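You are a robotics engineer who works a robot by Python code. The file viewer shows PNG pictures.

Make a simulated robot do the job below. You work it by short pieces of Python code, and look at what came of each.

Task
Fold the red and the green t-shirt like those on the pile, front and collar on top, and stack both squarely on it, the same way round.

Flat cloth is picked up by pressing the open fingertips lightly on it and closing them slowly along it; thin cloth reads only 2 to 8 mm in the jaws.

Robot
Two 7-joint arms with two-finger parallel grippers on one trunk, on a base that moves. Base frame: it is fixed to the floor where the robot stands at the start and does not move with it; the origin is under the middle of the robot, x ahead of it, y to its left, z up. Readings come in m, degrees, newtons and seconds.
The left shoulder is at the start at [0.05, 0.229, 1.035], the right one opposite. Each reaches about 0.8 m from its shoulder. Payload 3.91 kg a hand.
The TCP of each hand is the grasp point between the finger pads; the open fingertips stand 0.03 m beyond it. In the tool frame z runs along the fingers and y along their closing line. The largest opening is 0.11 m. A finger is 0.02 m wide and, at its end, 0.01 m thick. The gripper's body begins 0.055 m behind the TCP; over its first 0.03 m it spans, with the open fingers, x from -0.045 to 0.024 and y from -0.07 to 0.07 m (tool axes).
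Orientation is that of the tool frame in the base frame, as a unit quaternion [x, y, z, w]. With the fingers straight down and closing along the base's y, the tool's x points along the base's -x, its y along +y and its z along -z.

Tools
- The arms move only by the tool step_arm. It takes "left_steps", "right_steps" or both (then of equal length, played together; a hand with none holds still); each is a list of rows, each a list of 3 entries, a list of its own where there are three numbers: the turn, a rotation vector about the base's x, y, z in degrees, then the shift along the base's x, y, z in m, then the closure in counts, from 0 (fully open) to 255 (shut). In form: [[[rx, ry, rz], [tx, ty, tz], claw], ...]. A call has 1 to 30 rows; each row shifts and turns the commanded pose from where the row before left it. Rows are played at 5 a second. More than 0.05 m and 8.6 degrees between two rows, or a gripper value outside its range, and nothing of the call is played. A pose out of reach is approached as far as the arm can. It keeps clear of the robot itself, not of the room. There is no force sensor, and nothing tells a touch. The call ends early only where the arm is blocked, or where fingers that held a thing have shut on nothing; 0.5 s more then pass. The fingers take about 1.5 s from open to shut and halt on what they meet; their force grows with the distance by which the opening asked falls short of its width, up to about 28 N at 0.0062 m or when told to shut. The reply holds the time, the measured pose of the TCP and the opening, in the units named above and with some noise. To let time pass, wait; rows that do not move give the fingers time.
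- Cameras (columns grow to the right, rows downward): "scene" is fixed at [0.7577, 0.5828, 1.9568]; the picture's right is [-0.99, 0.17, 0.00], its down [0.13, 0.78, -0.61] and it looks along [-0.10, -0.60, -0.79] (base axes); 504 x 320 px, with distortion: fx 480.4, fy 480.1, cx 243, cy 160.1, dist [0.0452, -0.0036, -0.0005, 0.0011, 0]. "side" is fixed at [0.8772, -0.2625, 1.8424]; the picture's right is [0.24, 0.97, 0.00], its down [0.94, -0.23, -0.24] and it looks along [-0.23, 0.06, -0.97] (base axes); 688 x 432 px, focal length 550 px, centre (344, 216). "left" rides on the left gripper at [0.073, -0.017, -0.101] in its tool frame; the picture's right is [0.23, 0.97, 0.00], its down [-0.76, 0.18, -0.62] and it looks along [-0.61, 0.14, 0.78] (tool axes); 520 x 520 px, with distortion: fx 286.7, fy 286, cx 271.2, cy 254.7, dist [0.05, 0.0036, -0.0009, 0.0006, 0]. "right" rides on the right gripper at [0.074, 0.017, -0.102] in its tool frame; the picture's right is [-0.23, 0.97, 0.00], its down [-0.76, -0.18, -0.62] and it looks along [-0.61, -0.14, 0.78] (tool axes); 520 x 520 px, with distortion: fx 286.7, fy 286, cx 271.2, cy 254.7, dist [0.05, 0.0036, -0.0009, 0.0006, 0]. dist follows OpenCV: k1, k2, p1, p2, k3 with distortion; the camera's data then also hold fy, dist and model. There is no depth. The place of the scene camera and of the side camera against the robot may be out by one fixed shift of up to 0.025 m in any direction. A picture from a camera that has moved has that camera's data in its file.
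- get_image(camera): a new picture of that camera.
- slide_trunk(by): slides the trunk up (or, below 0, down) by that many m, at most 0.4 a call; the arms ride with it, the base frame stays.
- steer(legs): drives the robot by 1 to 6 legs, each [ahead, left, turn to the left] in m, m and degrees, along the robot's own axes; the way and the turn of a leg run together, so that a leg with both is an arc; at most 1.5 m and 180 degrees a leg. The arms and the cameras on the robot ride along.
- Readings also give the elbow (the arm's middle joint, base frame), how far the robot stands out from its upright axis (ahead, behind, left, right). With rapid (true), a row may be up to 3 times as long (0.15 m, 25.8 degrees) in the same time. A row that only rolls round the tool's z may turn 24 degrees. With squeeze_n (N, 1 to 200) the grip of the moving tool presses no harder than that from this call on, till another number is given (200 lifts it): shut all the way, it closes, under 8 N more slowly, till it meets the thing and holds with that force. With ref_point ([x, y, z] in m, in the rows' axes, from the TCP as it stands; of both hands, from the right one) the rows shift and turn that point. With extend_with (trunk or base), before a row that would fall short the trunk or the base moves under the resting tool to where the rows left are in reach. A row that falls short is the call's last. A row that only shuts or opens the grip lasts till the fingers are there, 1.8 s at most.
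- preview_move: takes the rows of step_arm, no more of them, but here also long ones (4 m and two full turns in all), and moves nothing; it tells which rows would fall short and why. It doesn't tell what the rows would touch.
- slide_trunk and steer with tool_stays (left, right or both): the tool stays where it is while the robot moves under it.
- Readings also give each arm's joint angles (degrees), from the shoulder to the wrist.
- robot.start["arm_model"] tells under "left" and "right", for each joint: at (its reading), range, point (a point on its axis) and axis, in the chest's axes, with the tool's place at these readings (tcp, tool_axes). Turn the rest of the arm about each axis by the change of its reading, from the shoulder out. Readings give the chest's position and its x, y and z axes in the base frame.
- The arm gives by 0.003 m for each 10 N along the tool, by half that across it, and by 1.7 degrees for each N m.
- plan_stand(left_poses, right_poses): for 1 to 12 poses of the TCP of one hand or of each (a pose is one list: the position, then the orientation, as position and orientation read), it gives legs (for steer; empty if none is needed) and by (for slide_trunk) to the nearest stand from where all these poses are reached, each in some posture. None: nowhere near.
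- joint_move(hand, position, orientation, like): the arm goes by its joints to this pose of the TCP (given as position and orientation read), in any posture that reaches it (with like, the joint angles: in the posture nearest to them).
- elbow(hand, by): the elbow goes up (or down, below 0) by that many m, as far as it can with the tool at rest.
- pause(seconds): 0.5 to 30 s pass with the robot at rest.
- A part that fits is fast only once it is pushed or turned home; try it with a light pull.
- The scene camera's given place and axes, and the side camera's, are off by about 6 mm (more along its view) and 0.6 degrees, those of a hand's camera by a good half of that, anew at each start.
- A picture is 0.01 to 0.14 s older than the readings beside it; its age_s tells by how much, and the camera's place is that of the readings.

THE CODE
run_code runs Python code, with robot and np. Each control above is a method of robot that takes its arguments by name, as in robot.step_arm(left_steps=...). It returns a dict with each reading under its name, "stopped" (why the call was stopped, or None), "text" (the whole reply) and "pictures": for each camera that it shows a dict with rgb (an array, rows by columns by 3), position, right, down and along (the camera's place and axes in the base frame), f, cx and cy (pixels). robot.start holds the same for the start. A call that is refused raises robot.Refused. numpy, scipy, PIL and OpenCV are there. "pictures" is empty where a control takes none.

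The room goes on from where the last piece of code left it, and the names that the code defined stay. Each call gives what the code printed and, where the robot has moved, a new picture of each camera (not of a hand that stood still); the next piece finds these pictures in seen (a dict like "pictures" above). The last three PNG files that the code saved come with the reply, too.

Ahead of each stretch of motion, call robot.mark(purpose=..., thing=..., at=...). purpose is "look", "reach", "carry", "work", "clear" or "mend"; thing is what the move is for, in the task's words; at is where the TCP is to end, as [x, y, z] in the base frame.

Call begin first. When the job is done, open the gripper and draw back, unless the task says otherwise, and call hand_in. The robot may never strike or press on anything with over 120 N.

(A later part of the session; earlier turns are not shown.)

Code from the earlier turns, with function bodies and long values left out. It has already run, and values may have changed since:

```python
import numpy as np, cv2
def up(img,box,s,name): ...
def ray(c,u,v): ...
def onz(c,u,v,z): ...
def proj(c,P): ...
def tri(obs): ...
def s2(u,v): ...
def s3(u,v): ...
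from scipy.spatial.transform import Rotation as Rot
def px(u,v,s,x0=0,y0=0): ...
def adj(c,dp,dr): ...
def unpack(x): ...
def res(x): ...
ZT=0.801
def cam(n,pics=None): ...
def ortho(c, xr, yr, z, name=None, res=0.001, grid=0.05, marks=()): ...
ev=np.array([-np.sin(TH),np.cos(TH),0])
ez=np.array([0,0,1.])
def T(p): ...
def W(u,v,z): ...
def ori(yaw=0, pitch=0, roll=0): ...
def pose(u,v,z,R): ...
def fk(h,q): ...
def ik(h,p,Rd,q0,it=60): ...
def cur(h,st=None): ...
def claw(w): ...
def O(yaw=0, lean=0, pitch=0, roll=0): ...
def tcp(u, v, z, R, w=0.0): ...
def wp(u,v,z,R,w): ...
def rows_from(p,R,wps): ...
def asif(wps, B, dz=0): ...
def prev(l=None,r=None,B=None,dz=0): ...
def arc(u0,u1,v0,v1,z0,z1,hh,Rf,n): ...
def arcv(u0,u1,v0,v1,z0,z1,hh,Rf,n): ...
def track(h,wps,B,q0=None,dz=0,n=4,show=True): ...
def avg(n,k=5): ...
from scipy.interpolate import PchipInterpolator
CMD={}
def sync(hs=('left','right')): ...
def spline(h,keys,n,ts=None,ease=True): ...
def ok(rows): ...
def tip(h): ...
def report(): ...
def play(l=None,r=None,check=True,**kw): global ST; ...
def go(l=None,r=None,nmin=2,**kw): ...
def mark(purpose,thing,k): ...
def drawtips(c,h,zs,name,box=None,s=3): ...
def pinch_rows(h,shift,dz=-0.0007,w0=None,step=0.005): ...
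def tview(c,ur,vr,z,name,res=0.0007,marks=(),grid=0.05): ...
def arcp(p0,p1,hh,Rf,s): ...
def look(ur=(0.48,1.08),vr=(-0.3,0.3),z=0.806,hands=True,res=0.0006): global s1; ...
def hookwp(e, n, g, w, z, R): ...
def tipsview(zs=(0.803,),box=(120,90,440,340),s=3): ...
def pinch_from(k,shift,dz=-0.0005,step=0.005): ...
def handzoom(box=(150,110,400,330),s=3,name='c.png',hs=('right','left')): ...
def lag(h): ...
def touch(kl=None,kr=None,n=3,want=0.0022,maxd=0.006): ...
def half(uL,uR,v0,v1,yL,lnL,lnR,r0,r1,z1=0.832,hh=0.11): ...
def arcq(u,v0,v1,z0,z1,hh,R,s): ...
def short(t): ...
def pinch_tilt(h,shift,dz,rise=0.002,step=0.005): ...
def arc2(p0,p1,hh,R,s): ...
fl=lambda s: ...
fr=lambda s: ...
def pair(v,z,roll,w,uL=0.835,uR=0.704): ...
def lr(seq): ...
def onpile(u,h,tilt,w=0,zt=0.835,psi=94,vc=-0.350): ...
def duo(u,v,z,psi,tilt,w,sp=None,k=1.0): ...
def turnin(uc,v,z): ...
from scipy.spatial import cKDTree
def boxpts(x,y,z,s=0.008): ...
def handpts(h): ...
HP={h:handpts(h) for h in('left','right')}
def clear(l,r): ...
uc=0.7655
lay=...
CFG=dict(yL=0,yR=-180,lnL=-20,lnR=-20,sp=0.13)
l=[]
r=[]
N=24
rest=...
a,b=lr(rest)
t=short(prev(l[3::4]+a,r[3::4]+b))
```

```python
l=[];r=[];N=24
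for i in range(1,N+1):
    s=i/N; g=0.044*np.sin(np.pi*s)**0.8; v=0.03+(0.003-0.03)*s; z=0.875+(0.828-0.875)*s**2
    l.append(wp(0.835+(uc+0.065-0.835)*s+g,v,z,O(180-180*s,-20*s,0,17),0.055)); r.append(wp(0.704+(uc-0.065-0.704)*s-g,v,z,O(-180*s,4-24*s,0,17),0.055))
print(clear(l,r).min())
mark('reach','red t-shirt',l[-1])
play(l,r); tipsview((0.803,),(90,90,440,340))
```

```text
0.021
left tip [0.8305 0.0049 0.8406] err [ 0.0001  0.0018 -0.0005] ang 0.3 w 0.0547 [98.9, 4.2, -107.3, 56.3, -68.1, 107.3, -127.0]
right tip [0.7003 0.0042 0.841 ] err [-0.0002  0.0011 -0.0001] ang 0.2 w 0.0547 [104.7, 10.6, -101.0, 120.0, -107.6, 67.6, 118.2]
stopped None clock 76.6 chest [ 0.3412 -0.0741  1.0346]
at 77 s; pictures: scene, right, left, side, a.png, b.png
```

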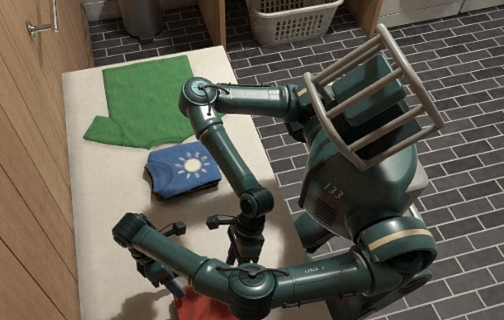

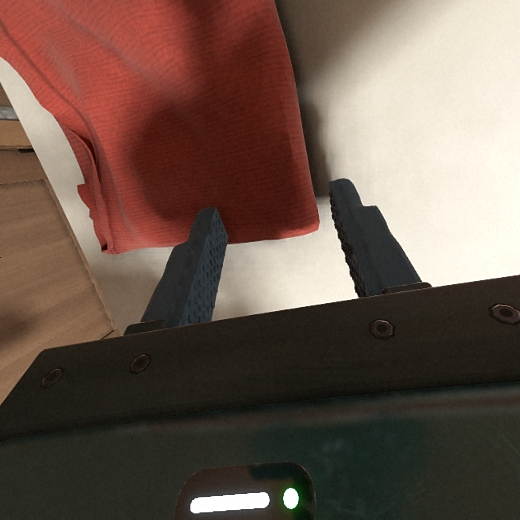

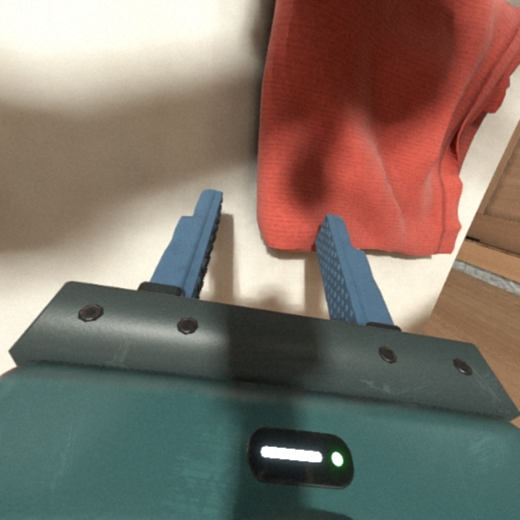

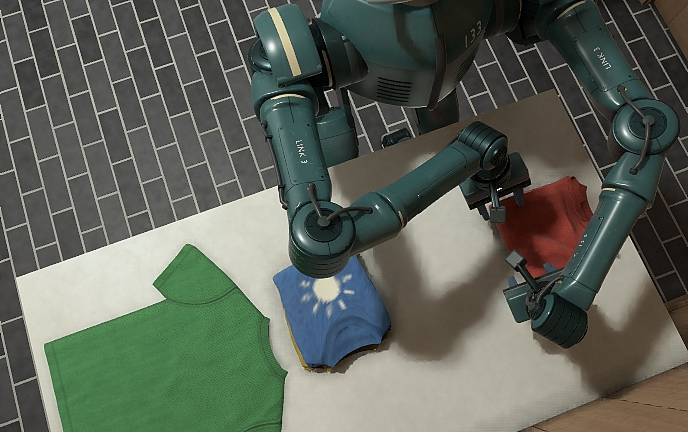

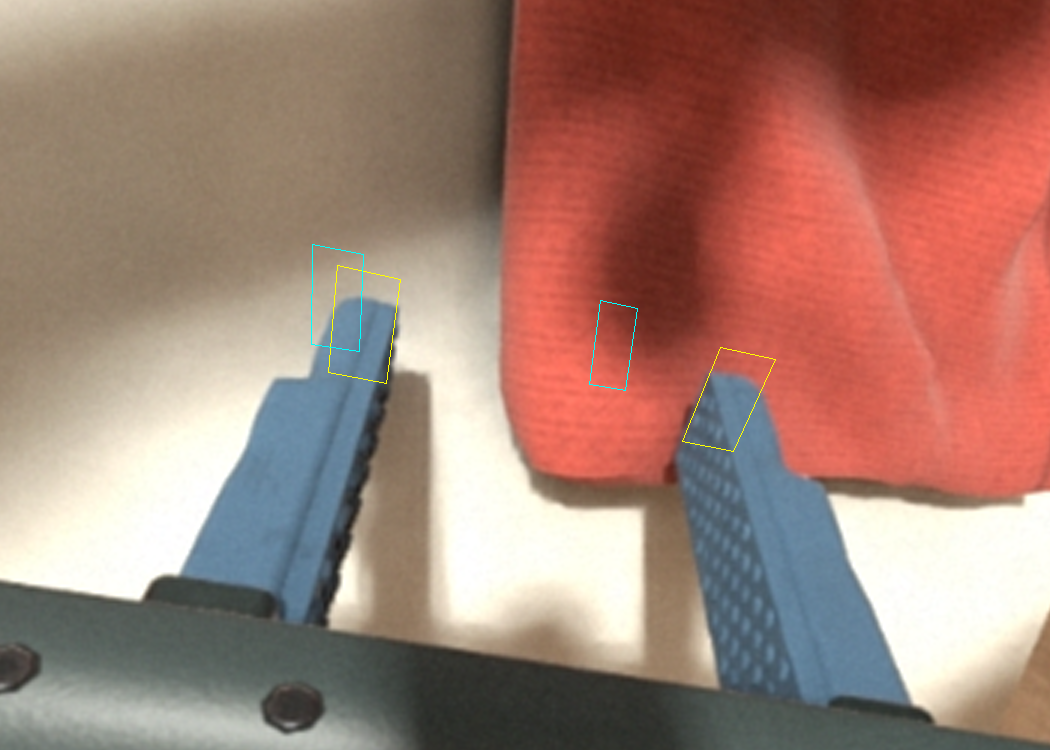

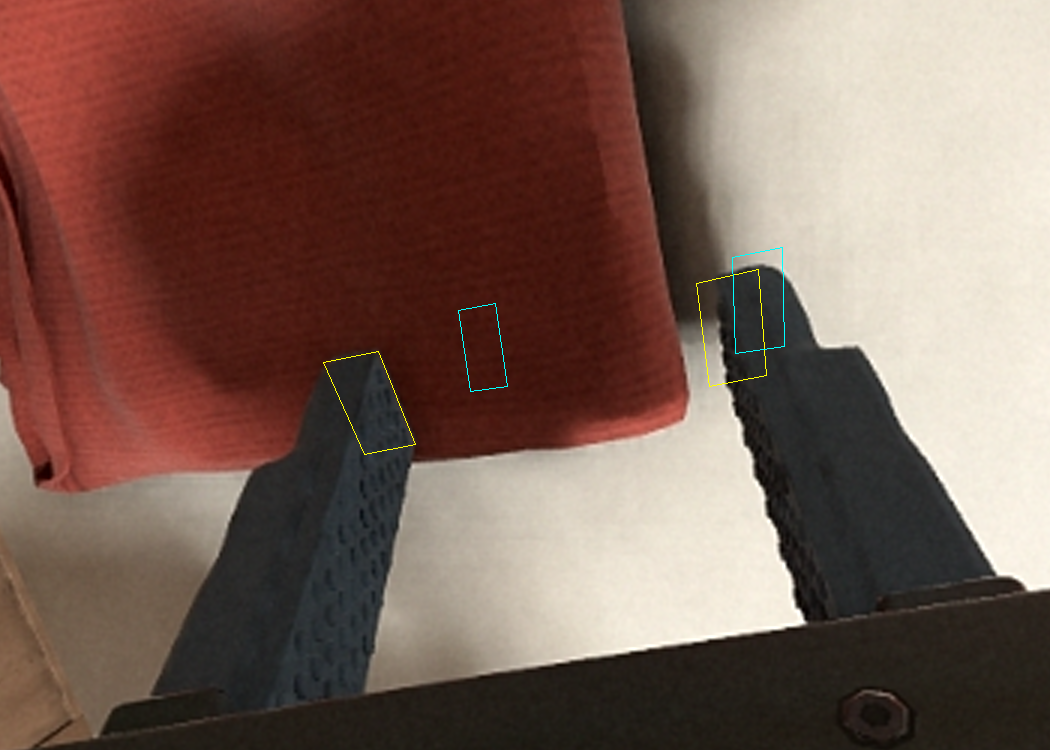

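```python
kl,kr=duo(0.7655,0.005,ZT-0.0005,0,17,0.055)
mark('reach','red t-shirt',kl)
dz=touch(kl,kr,n=4); print(dz)
def pinch_pack(h,shift,dz,wend=0.010,wlow=0.02,step=0.005):
    p,R,w=CMD[h]; s=abs(R.as_matrix()[2,1])
    ws=list(np.linspace(w,0.015,max(2,int(round((w-0.015)/step))+1))[1:])+[0,0,0]
    out=[]
    for x in ws:
        k=min(1,(w-x)/(w-wend))
        out.append((p+k*np.array(shift)+ez*(dz-s*(w-max(x,wlow))/2+s*max(0,wlow-max(x,wend))/2),R,x))
    return out
play(pinch_pack('left',0.020*ev,dz['left']),pinch_pack('right',0.020*ev,dz['right']))
look(hands=False); handzoom((100,60,440,330),2.4)
```

```text
left tip [0.8306 0.0065 0.814 ] err [0.0002 0.0014 0.0004] ang 0.2 w 0.0544 [96.3, 4.3, -108.2, 56.3, -69.7, 104.8, -127.1]
right tip [0.7006 0.0055 0.8154] err [0.0001 0.0005 0.0018] ang 0.3 w 0.0551 [101.7, 9.6, -103.8, 119.5, -112.2, 66.7, 119.8]
stopped None clock 77.7 chest [ 0.3407 -0.0743  1.0348]
left tip [0.8306 0.0063 0.8138] err [0.0002 0.0013 0.0022] ang 0.2 w 0.054 [96.3, 4.4, -108.1, 56.3, -69.7, 104.7, -127.1]
right tip [0.7007 0.0054 0.8153] err [0.0003 0.0005 0.0018] ang 0.1 w 0.0547 [101.7, 9.6, -103.7, 119.2, -111.7, 66.7, 119.4]
stopped None clock 78.2 chest [ 0.3406 -0.0741  1.0347]
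{'left': -0.0005241826772147328, 'right': -0.0009241826772146888}
left tip [0.8309 0.0263 0.8094] err [0.0005 0.0012 0.002 ] ang 0.5 w 0.0072 [96.4, 7.5, -108.6, 59.3, -70.6, 104.1, -127.3]
right tip [0.7012 0.0261 0.8101] err [0.0007 0.001  0.0011] ang 0.1 w 0.0083 [100.5, 5.8, -103.5, 115.8, -112.3, 67.0, 120.0]
stopped None clock 80.5 chest [ 0.3406 -0.0742  1.0346]
at 81 s; pictures: scene, right, left, side, a.png, c.png
```

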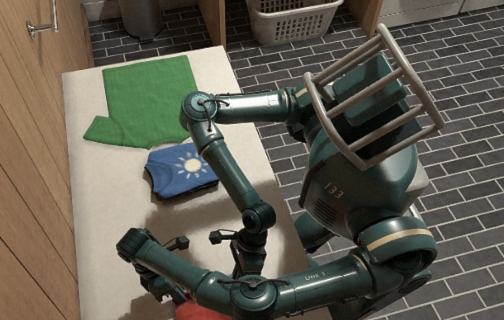

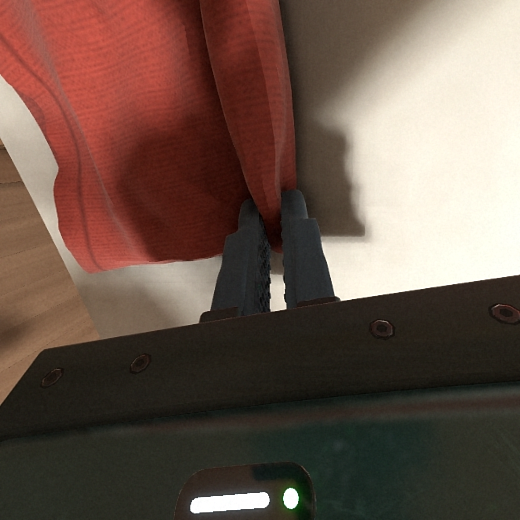

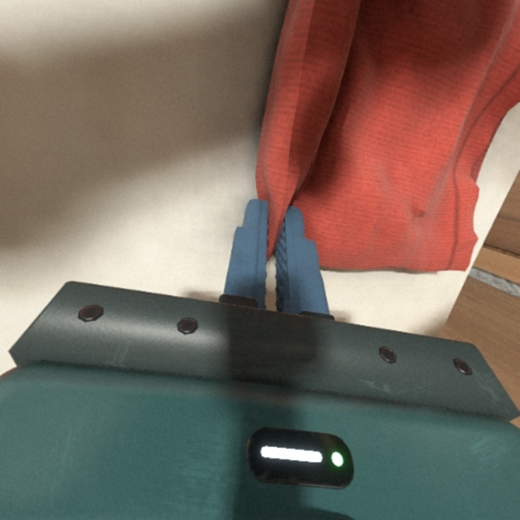

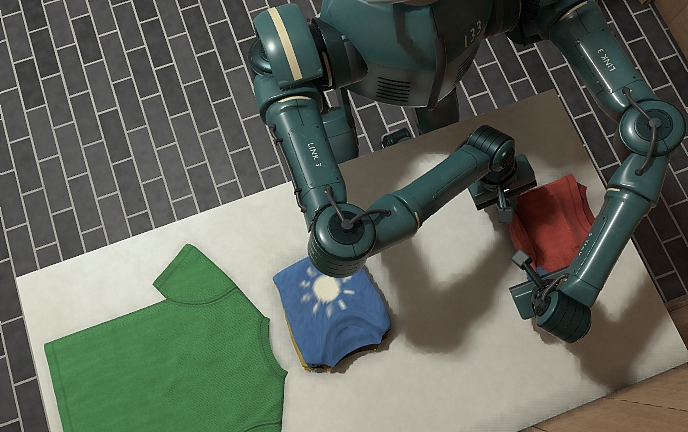

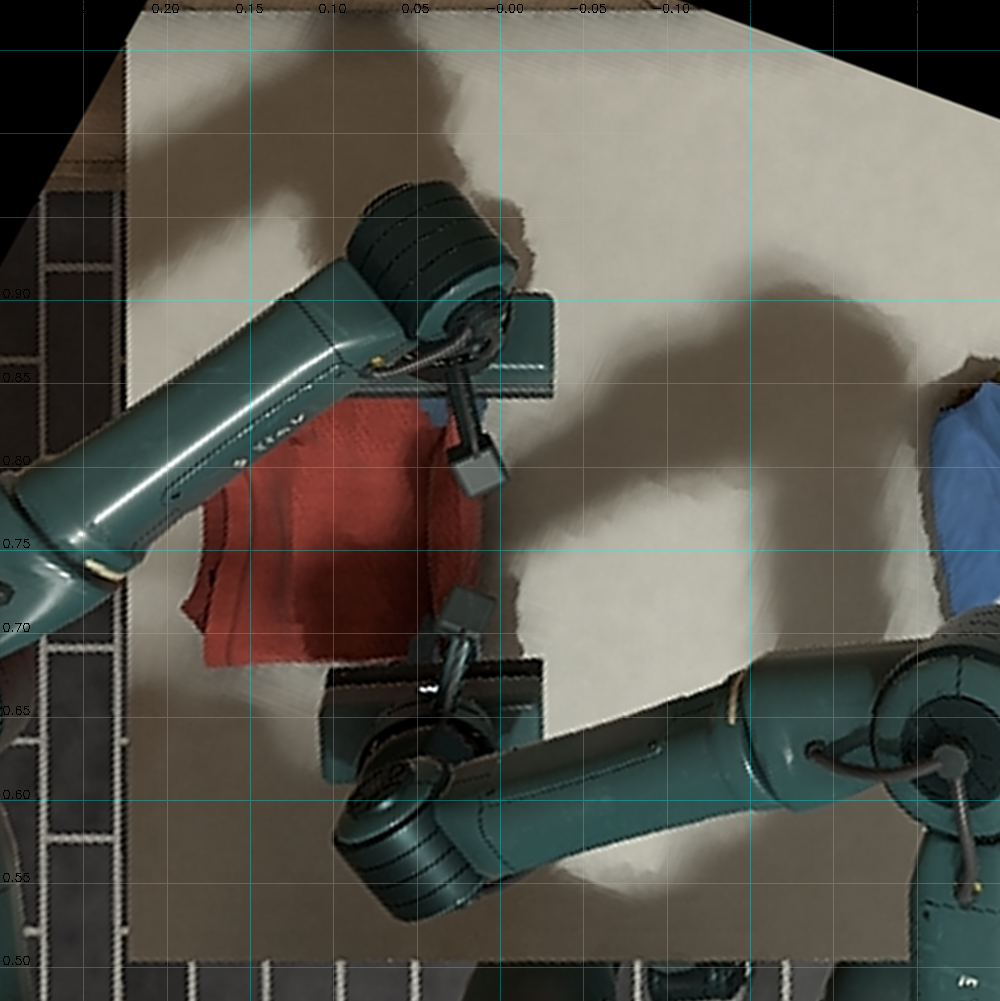

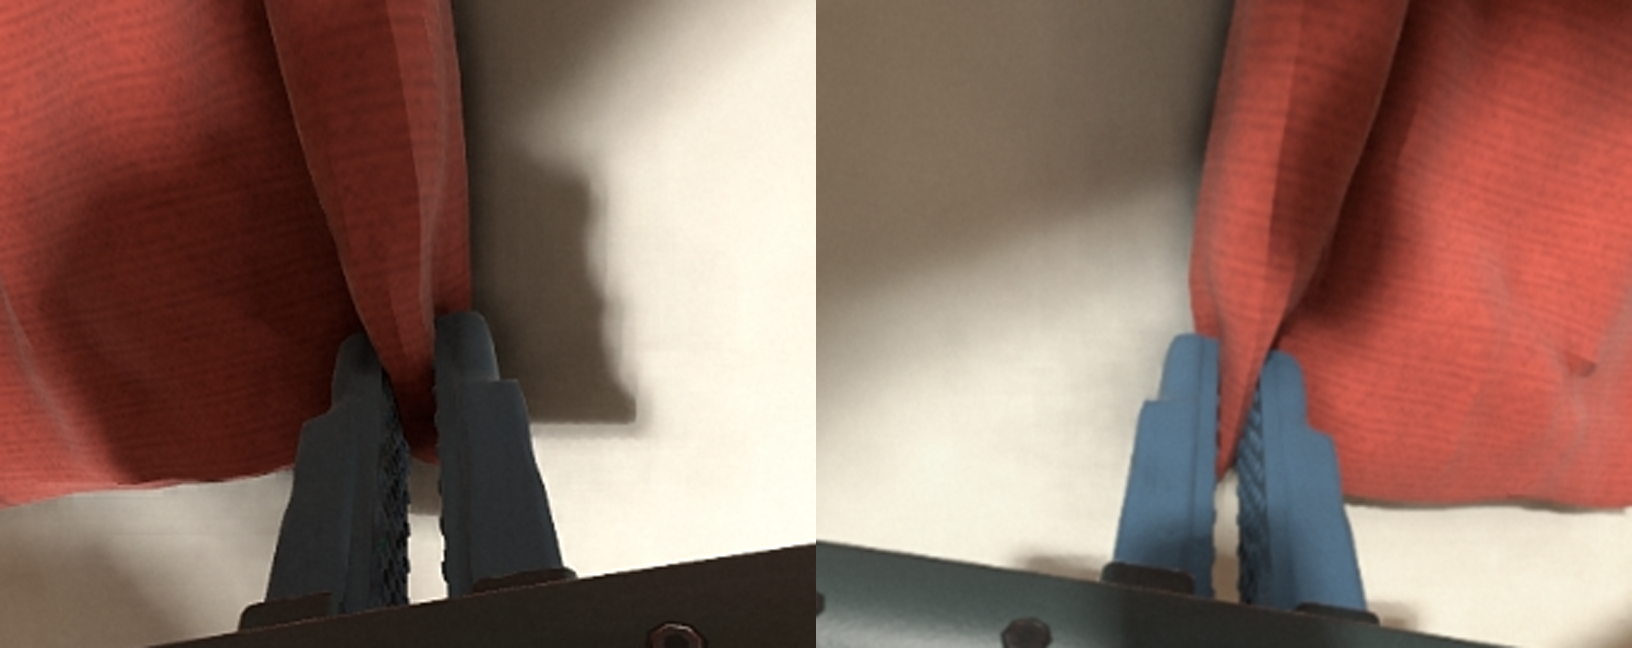

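```python
def dpath(keys,n,ease=True,ts=None):
    K=np.array(keys,float)
    if ts is None: ts=np.linspace(0,1,len(K))
    s=np.arange(1,n+1)/n
    if ease: s=0.5*s+0.5*(1-np.cos(np.pi*s))/2
    return PchipInterpolator(ts,K)(s)
K=dpath([(0.7655,0.025,0.804,0,17),(0.7655,0.04,0.87,0,14),(0.7655,0.05,0.95,0,7),(0.768,0.04,1.005,8,1),(0.775,0.0,1.025,38,-3),(0.785,-0.045,1.03,68,-7),(0.80,-0.075,1.03,94,-10)],28)
l,r=lr([duo(*k,0) for k in K])
mark('carry','red t-shirt',onpile(0.694,0.002,-40)[0])
play(l,r)
up(cam('scene')['rgb'],(100,100,340,320),4,'a.png')
```

```text
Traceback (most recent call last):
  File "code45", line 11, in <module>
    play(l,r)
    ~~~~^^^^^
  File "code11", line 30, in play
    a[h+'_steps']=rows_from(CMD[h][0],CMD[h][1],x); assert ok(a[h+'_steps']),(h,[(np.linalg.norm(q[0]).round(1),np.linalg.norm(q[1]).round(3)) for q in a[h+'_steps']])
                                                           ~~^^^^^^^^^^^^^^^
AssertionError: ('left', [(np.float64(0.2), np.float64(0.009)), (np.float64(0.3), np.float64(0.009)), (np.float64(0.4), np.float64(0.01)), (np.float64(0.5), np.float64(0.012)), (np.float64(0.7), np.float64(0.013)), (np.float64(0.8), np.float64(0.015)), (np.float64(1.1), np.float64(0.017)), (np.float64(1.6), np.float64(0.02)), (np.float64(1.9), np.float64(0.021)), (np.float64(1.9), np.float64(0.02)), (np.float64(1.8), np.float64(0.017)), (np.float64(2.4), np.float64(0.017)), (np.float64(3.1), np.float64(0.015)), (np.float64(3.6), np.float64(0.011)), (np.float64(5.9), np.float64(0.007)), (np.float64(8.8), np.float64(0.007)), (np.float64(9.6), np.float64(0.006)), (np.float64(8.4), np.float64(0.006)), (np.float64(7.8), np.float64(0.007)), (np.float64(7.5), np.float64(0.008)), (np.float64(7.0), np.float64(0.008)), (np.float64(6.3), np.float64(0.008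)), (np.float64(5.6), np.float64(0.007)), (np.float64(5.1), np.float64(0.006)), (np.float64(4.5), np.float64(0.006)), (np.float64(3.9), np.float64(0.005)), (np.float64(3.4), np.float64(0.004)), (np.float64(2.8), np.float64(0.004))])
at 81 s; pictures: none, as the robot has not moved
```

```python
K=dpath([(0.7655,0.025,0.804,0,17),(0.7655,0.04,0.87,0,14),(0.7655,0.05,0.95,0,7),(0.768,0.04,1.005,8,1),(0.775,0.0,1.025,38,-3),(0.785,-0.045,1.03,68,-7),(0.80,-0.075,1.03,94,-10)],30,ts=[0,0.12,0.26,0.40,0.61,0.82,1])
l,r=lr([duo(*k,0) for k in K])
play(l,r)
up(cam('scene')['rgb'],(100,100,340,320),4,'a.png')
```

```text
left tip [ 0.7958 -0.0083  1.0333] err [ 0.0004  0.0019 -0.0011] ang 0.3 w 0.0065 [139.9, 32.2, -117.7, 99.3, -47.3, 65.3, -32.4]
right tip [ 0.8054 -0.1391  1.0332] err [ 0.001   0.0009 -0.0012] ang 0.3 w 0.0072 [102.5, 32.6, -69.2, 94.6, -75.3, 94.0, -28.4]
stopped None clock 87.0 chest [ 0.3412 -0.0741  1.0352]
at 87 s; pictures: scene, right, left, side, a.png
```

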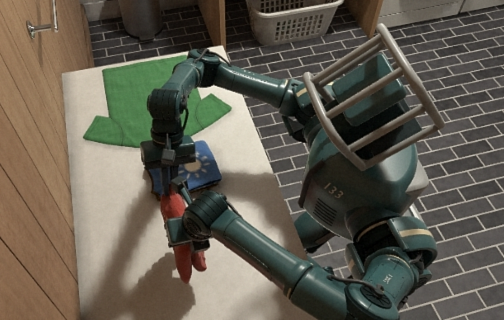

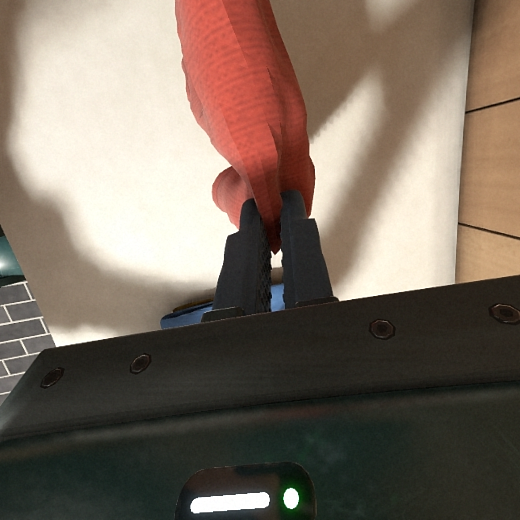

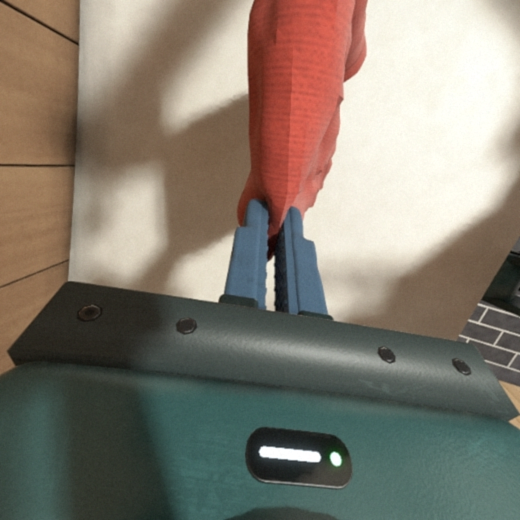

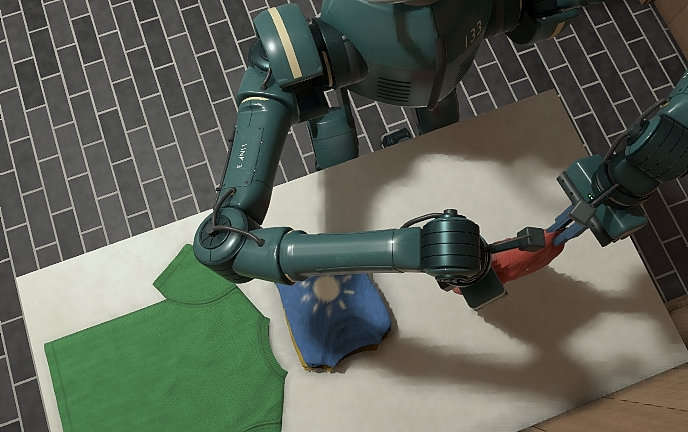

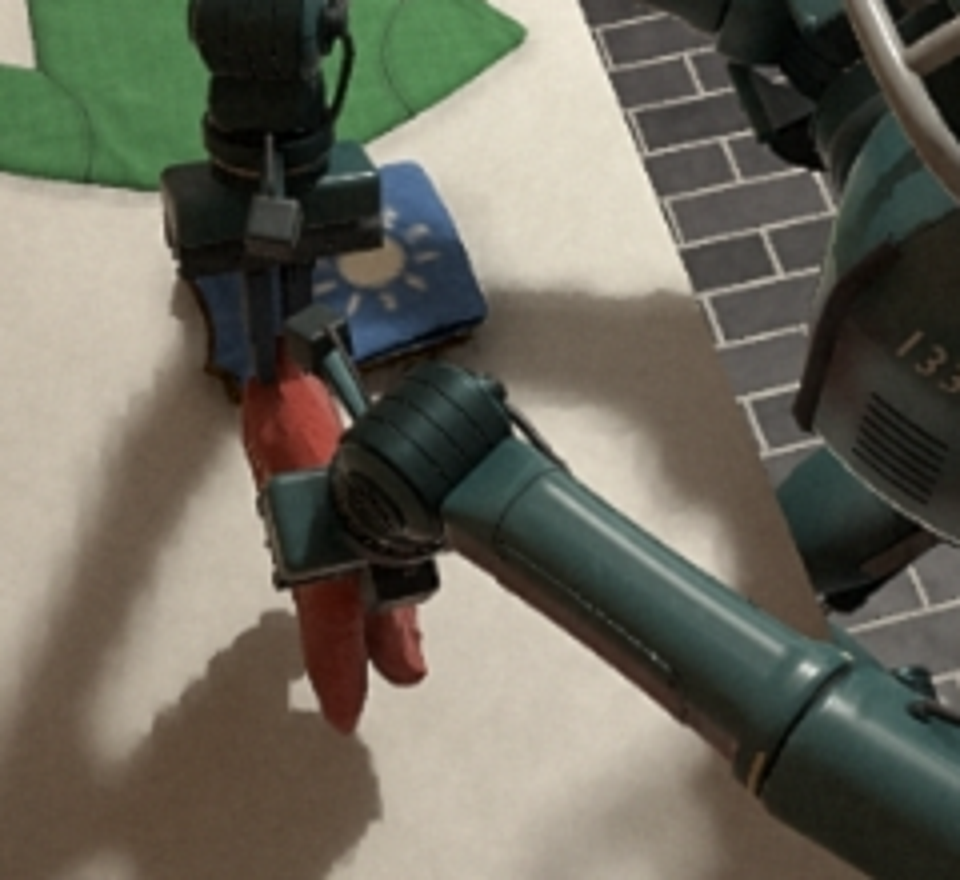

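```python
report()
sc_=avg('scene',4); sd_=avg('side',4)
for name,uv in dict(chest=(345,733),hem=(410,684)).items():
    o,r=ray(sc_,*px(*uv,4,100,100))
    print(name,[T(o+r*((vv-o@ev)/(r@ev))) for vv in(0.0,-0.025)])
lay=[onpile(0.895,0.195,-12),onpile(0.89,0.14,-12),onpile(0.83,0.135,-15),onpile(0.765,0.07,-28),onpile(0.694,0.002,-40),onpile(0.70,0.002,-40,0.045),onpile(0.64,0.005,-35,0.045)]
for B in[(0.25,-0.35,0),(0.27,-0.35,0),(0.23,-0.35,0)]:
    print(B,short(prev(*lr(lay),B)))
print(clear(*lr(lay)))
up(sc_['rgb'],(130,150,250,300),7,'a.png'); up(sd_['rgb'],(430,180,620,330),6,'b.png')
```

```text
left tip [ 0.7958 -0.0083  1.0333] err [ 0.0004  0.0019 -0.0011] ang 0.3 w 0.0065 [139.9, 32.2, -117.7, 99.3, -47.3, 65.3, -32.4]
right tip [ 0.8054 -0.1391  1.0332] err [ 0.001   0.0009 -0.0012] ang 0.3 w 0.0072 [102.5, 32.6, -69.2, 94.6, -75.3, 94.0, -28.4]
stopped None clock 87.0 chest [ 0.3412 -0.0741  1.0352]
chest [array([ 0.8182, -0.    ,  0.8341]), array([ 0.8181, -0.025 ,  0.7784])]
hem [array([0.7751, 0.    , 0.8776]), array([ 0.7728, -0.025 ,  0.8241])]
(0.25, -0.35, 0) OK
(0.27, -0.35, 0) left: row 7 (row 7: joint 4 at its end (1 is at the shoulder); short by 0.011 m and 1.0 degrees | right: row 7 (row 7: joint 4 at its end (1 is at the shoulder); short by 0.009 m and 1.0 degrees
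(0.23, -0.35, 0) right: row 1 (row 1: the arm is stretched; short by 0.01 m and 0.0 degrees
[0.024 0.024 0.024 0.024 0.024 0.024 0.024]
at 89 s; pictures: scene, side, a.png, b.png
```

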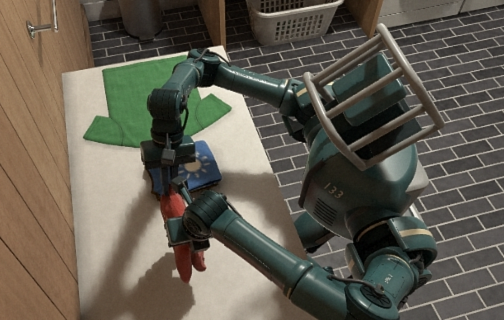

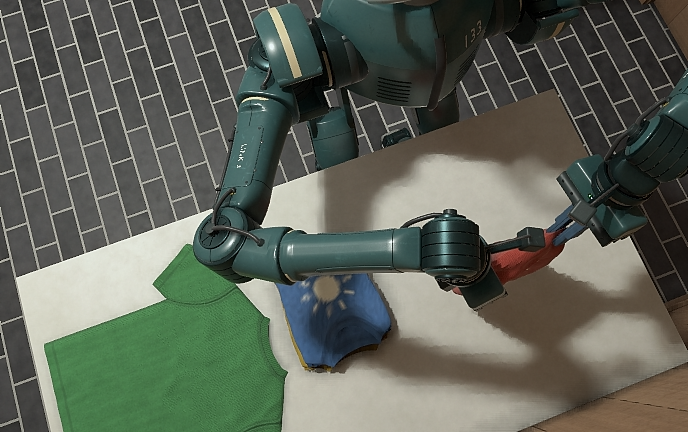

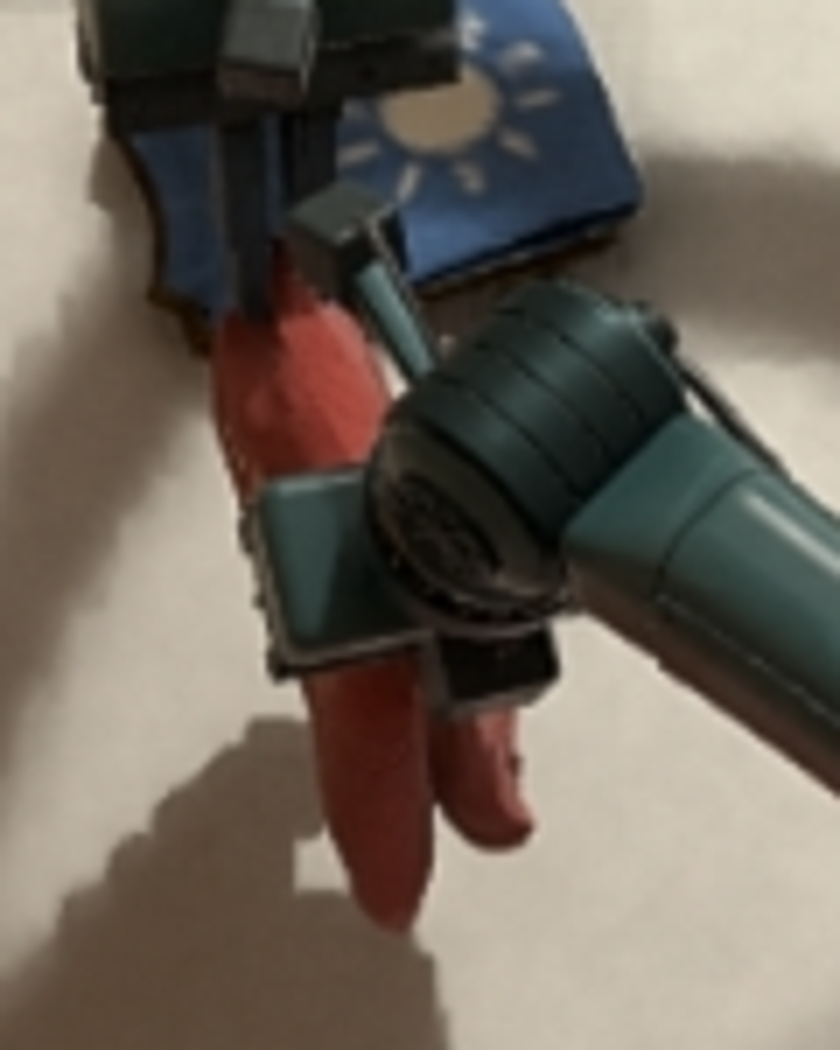

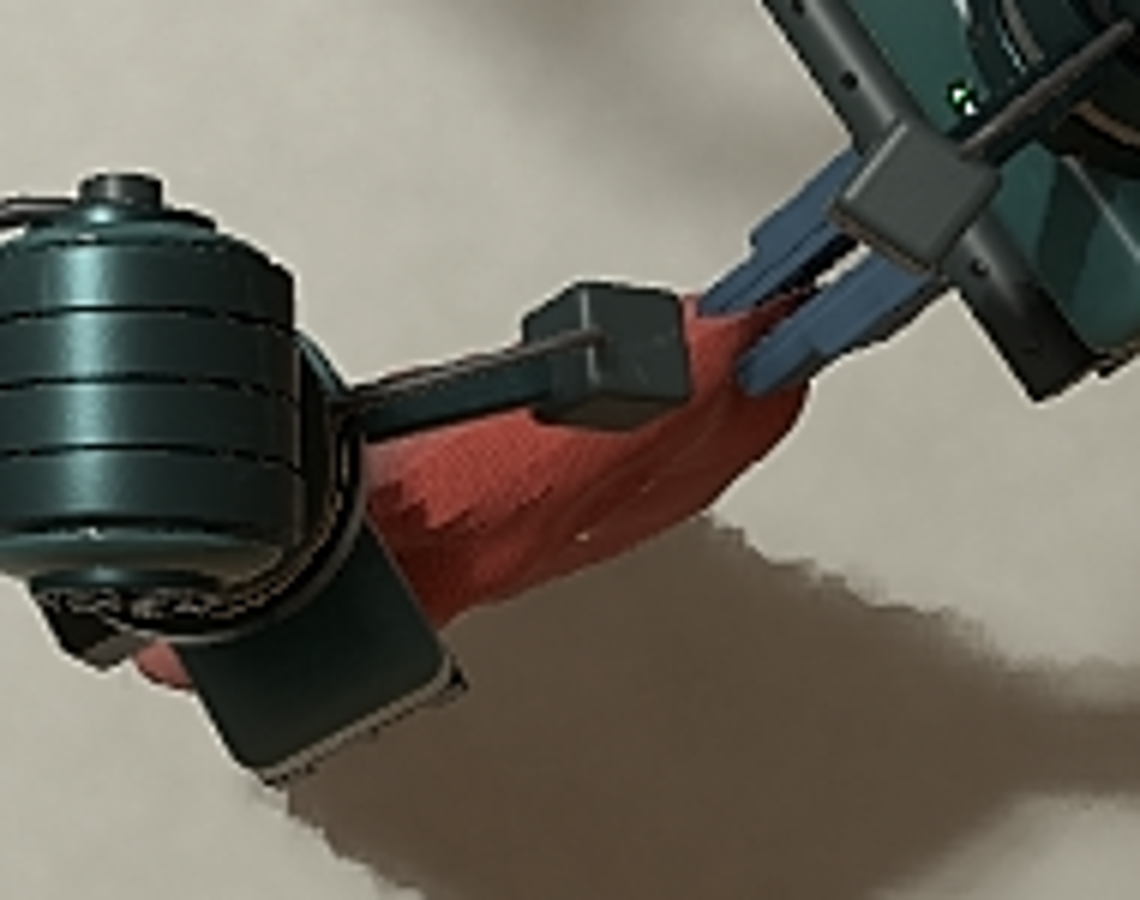

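```python
lay=[onpile(0.90,0.22,-12),onpile(0.90,0.15,-12),onpile(0.83,0.145,-15),onpile(0.765,0.07,-28),onpile(0.684,0.002,-40),onpile(0.69,0.002,-40,0.045),onpile(0.63,0.005,-35,0.045)]
t=short(prev(*lr(lay),(0.25,-0.35,0),0.05)); print(t)
mark('carry','red t-shirt',onpile(0.694,0.002,-40)[0])
ST=robot.slide_trunk(by=0.05); print(ST['stopped'])
ST=robot.steer(legs=[[-0.09,-0.276,0.2]]); print(ST['stopped'],T([*ST['robot x, y, heading'][:2],0]),ST['robot x, y, heading'][2]); sync(); report()
sc_=avg('scene',4); up(sc_['rgb'],(110,60,300,230),5,'a.png')
```

```text
OK
None
None [ 0.2486 -0.3567  0.    ] 6.5
left tip [ 0.7062 -0.2885  1.0835] err [0. 0. 0.] ang 0.0 w 0.0065 [140.5, 31.9, -118.4, 99.1, -46.6, 65.0, -33.0]
right tip [ 0.7152 -0.419   1.0832] err [0. 0. 0.] ang 0.0 w 0.0072 [103.4, 32.9, -70.3, 94.7, -74.6, 93.3, -28.4]
stopped None clock 92.9 chest [ 0.2512 -0.3547  1.0842]
at 93 s; pictures: scene, right, left, side, a.png
```

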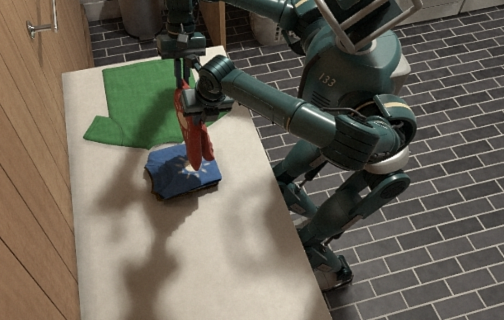

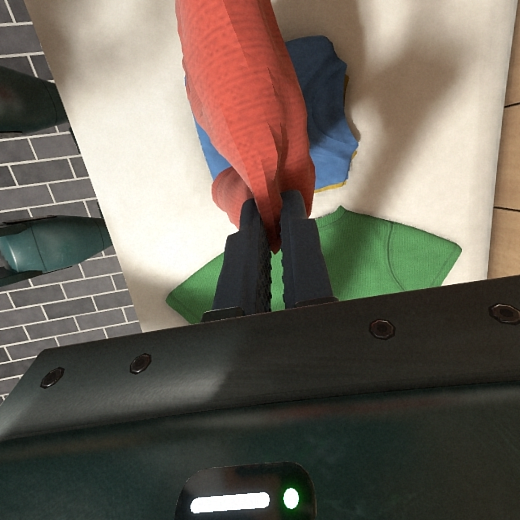

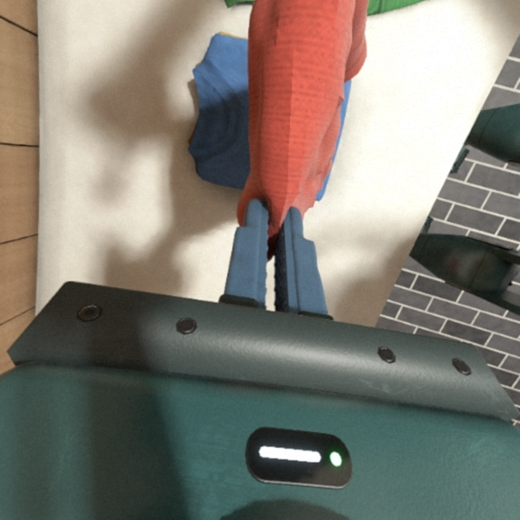

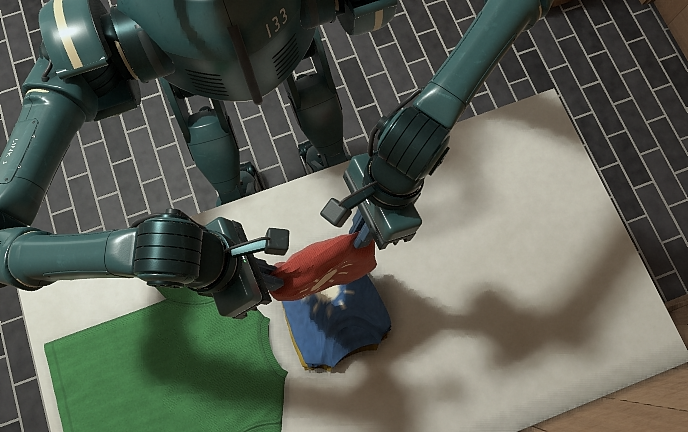

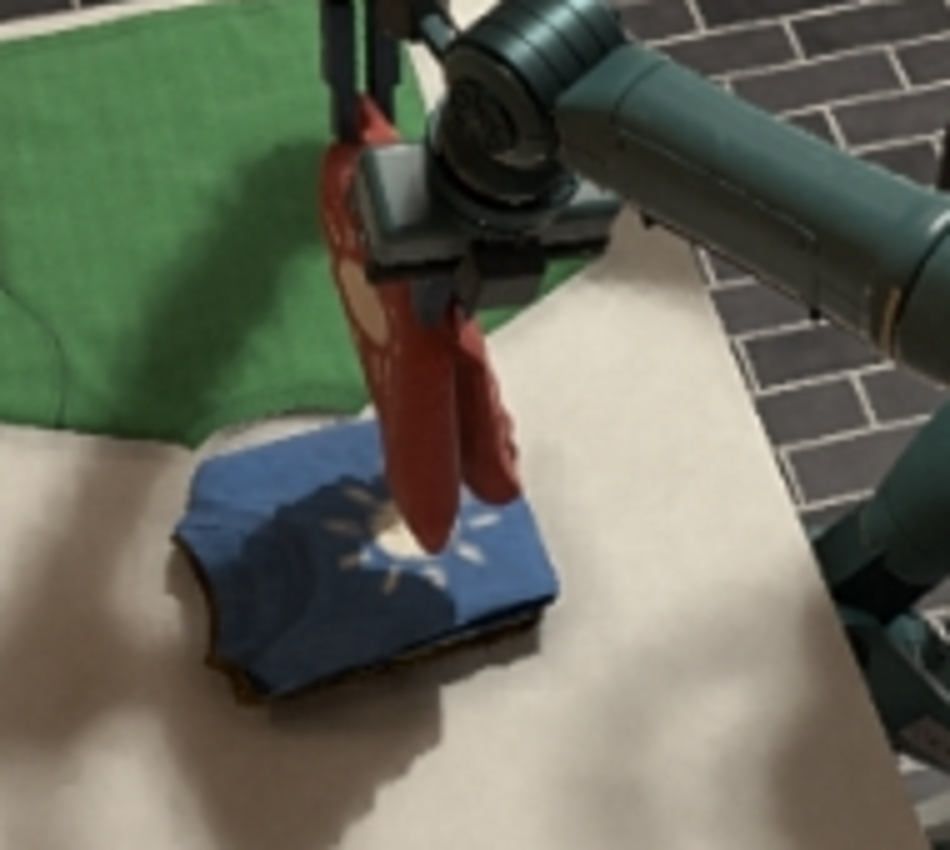

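```python
D=W(0.7062-0.7958,-0.2885+0.0083,0.0502)
c1=dict(sc_); c1['position']=np.array(sc_['position'])+D
for n,a,b in[('chest',(345,733),(435,553)),('hem',(405,684),(500,503))]:
    p,e=tri([(c1,*px(*a,4,100,100)),(sc_,*px(*b,5,110,60))]); print(n,T(p),e,'length',1.0835-p[2])
    o,r=ray(sc_,*px(*b,5,110,60)); print([T(o+r*((vv-o@ev)/(r@ev))) for vv in(-0.265,-0.275,-0.285)])
sd_=avg('side',4); tview(sd_,(0.62,0.90),(-0.49,-0.21),0.95,'a.png',0.0003,grid=0.02)
```

```text
chest [ 0.728  -0.2664  0.9145] [0.0007, 0.0007] length 0.16898430185616176
[array([ 0.7274, -0.265 ,  0.916 ]), array([ 0.7262, -0.275 ,  0.9026]), array([ 0.725 , -0.285 ,  0.8891])]
hem [ 0.6878 -0.283   0.9233] [0.0004, 0.0004] length 0.16017799159350443
[array([ 0.6904, -0.265 ,  0.9466]), array([ 0.6887, -0.275 ,  0.9335]), array([ 0.687 , -0.285 ,  0.9205])]
at 94 s; pictures: a.png
```

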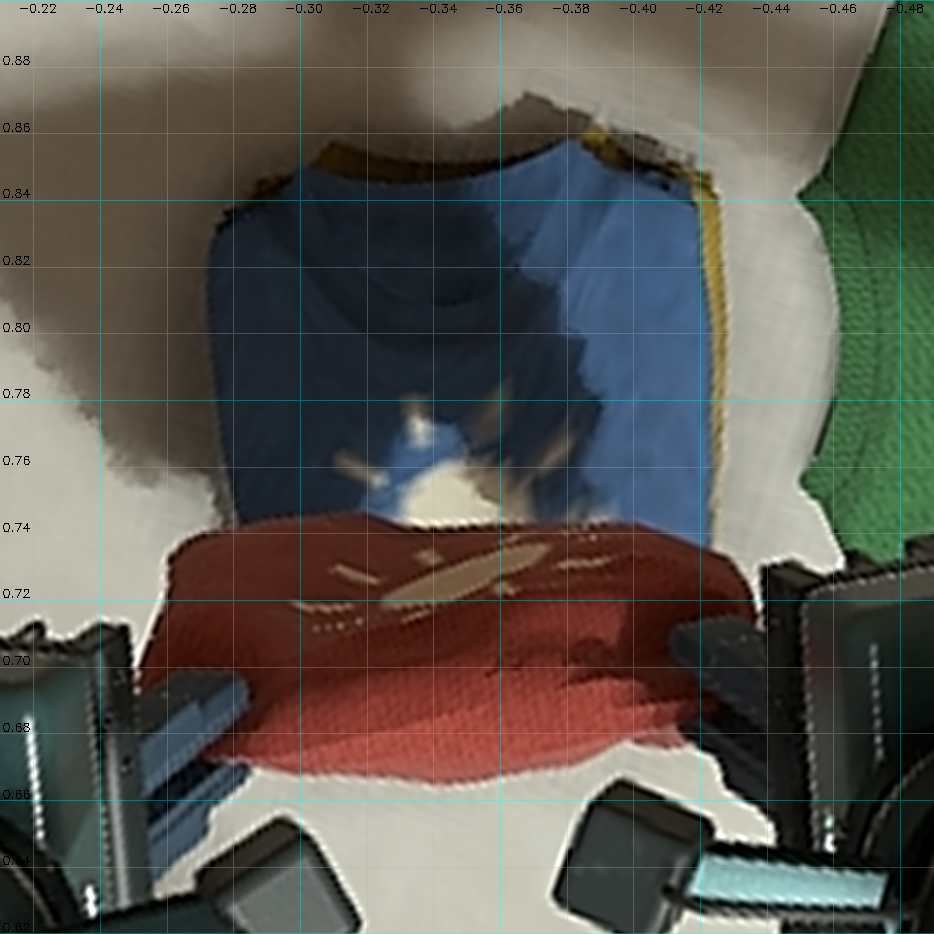

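```python
keys=[(0.7107,0.244,-10),(0.80,0.232,-11),(0.872,0.20,-12),(0.880,0.172,-13),(0.862,0.15,-15),(0.815,0.122,-20),(0.747,0.062,-30),(0.686,0.004,-40)]
K=dpath(keys,30,ts=[0,0.13,0.30,0.40,0.49,0.62,0.81,1])
seq=[onpile(*k,vc=-0.352) for k in K]
l,r=lr(seq)
mark('carry','red t-shirt',l[-1])
play(l,r)
def pileview(z=0.85):
    global sd_,sc_
    sd_=avg('side',4); sc_=avg('scene',4)
    tview(sd_,(0.60,0.92),(-0.51,-0.19),z,'a.png',0.00035,grid=0.02); up(sc_['rgb'],(120,110,250,220),8,'b.png')
pileview(); handzoom((0,0,520,340),1.6)
```

```text
left tip [ 0.6811 -0.2924  0.8487] err [-0.0005 -0.0002  0.003 ] ang 0.6 w 0.0068 [106.0, 35.3, -125.1, 134.6, -150.0, 58.7, 30.4]
right tip [ 0.6899 -0.4221  0.8488] err [-0.0008 -0.0004  0.003 ] ang 0.8 w 0.0072 [72.5, 48.6, -89.4, 132.4, -144.6, 62.2, -7.5]
stopped None clock 100.1 chest [ 0.2505 -0.3554  1.0845]
at 101 s; pictures: scene, right, left, side, a.png, b.png, c.png
```

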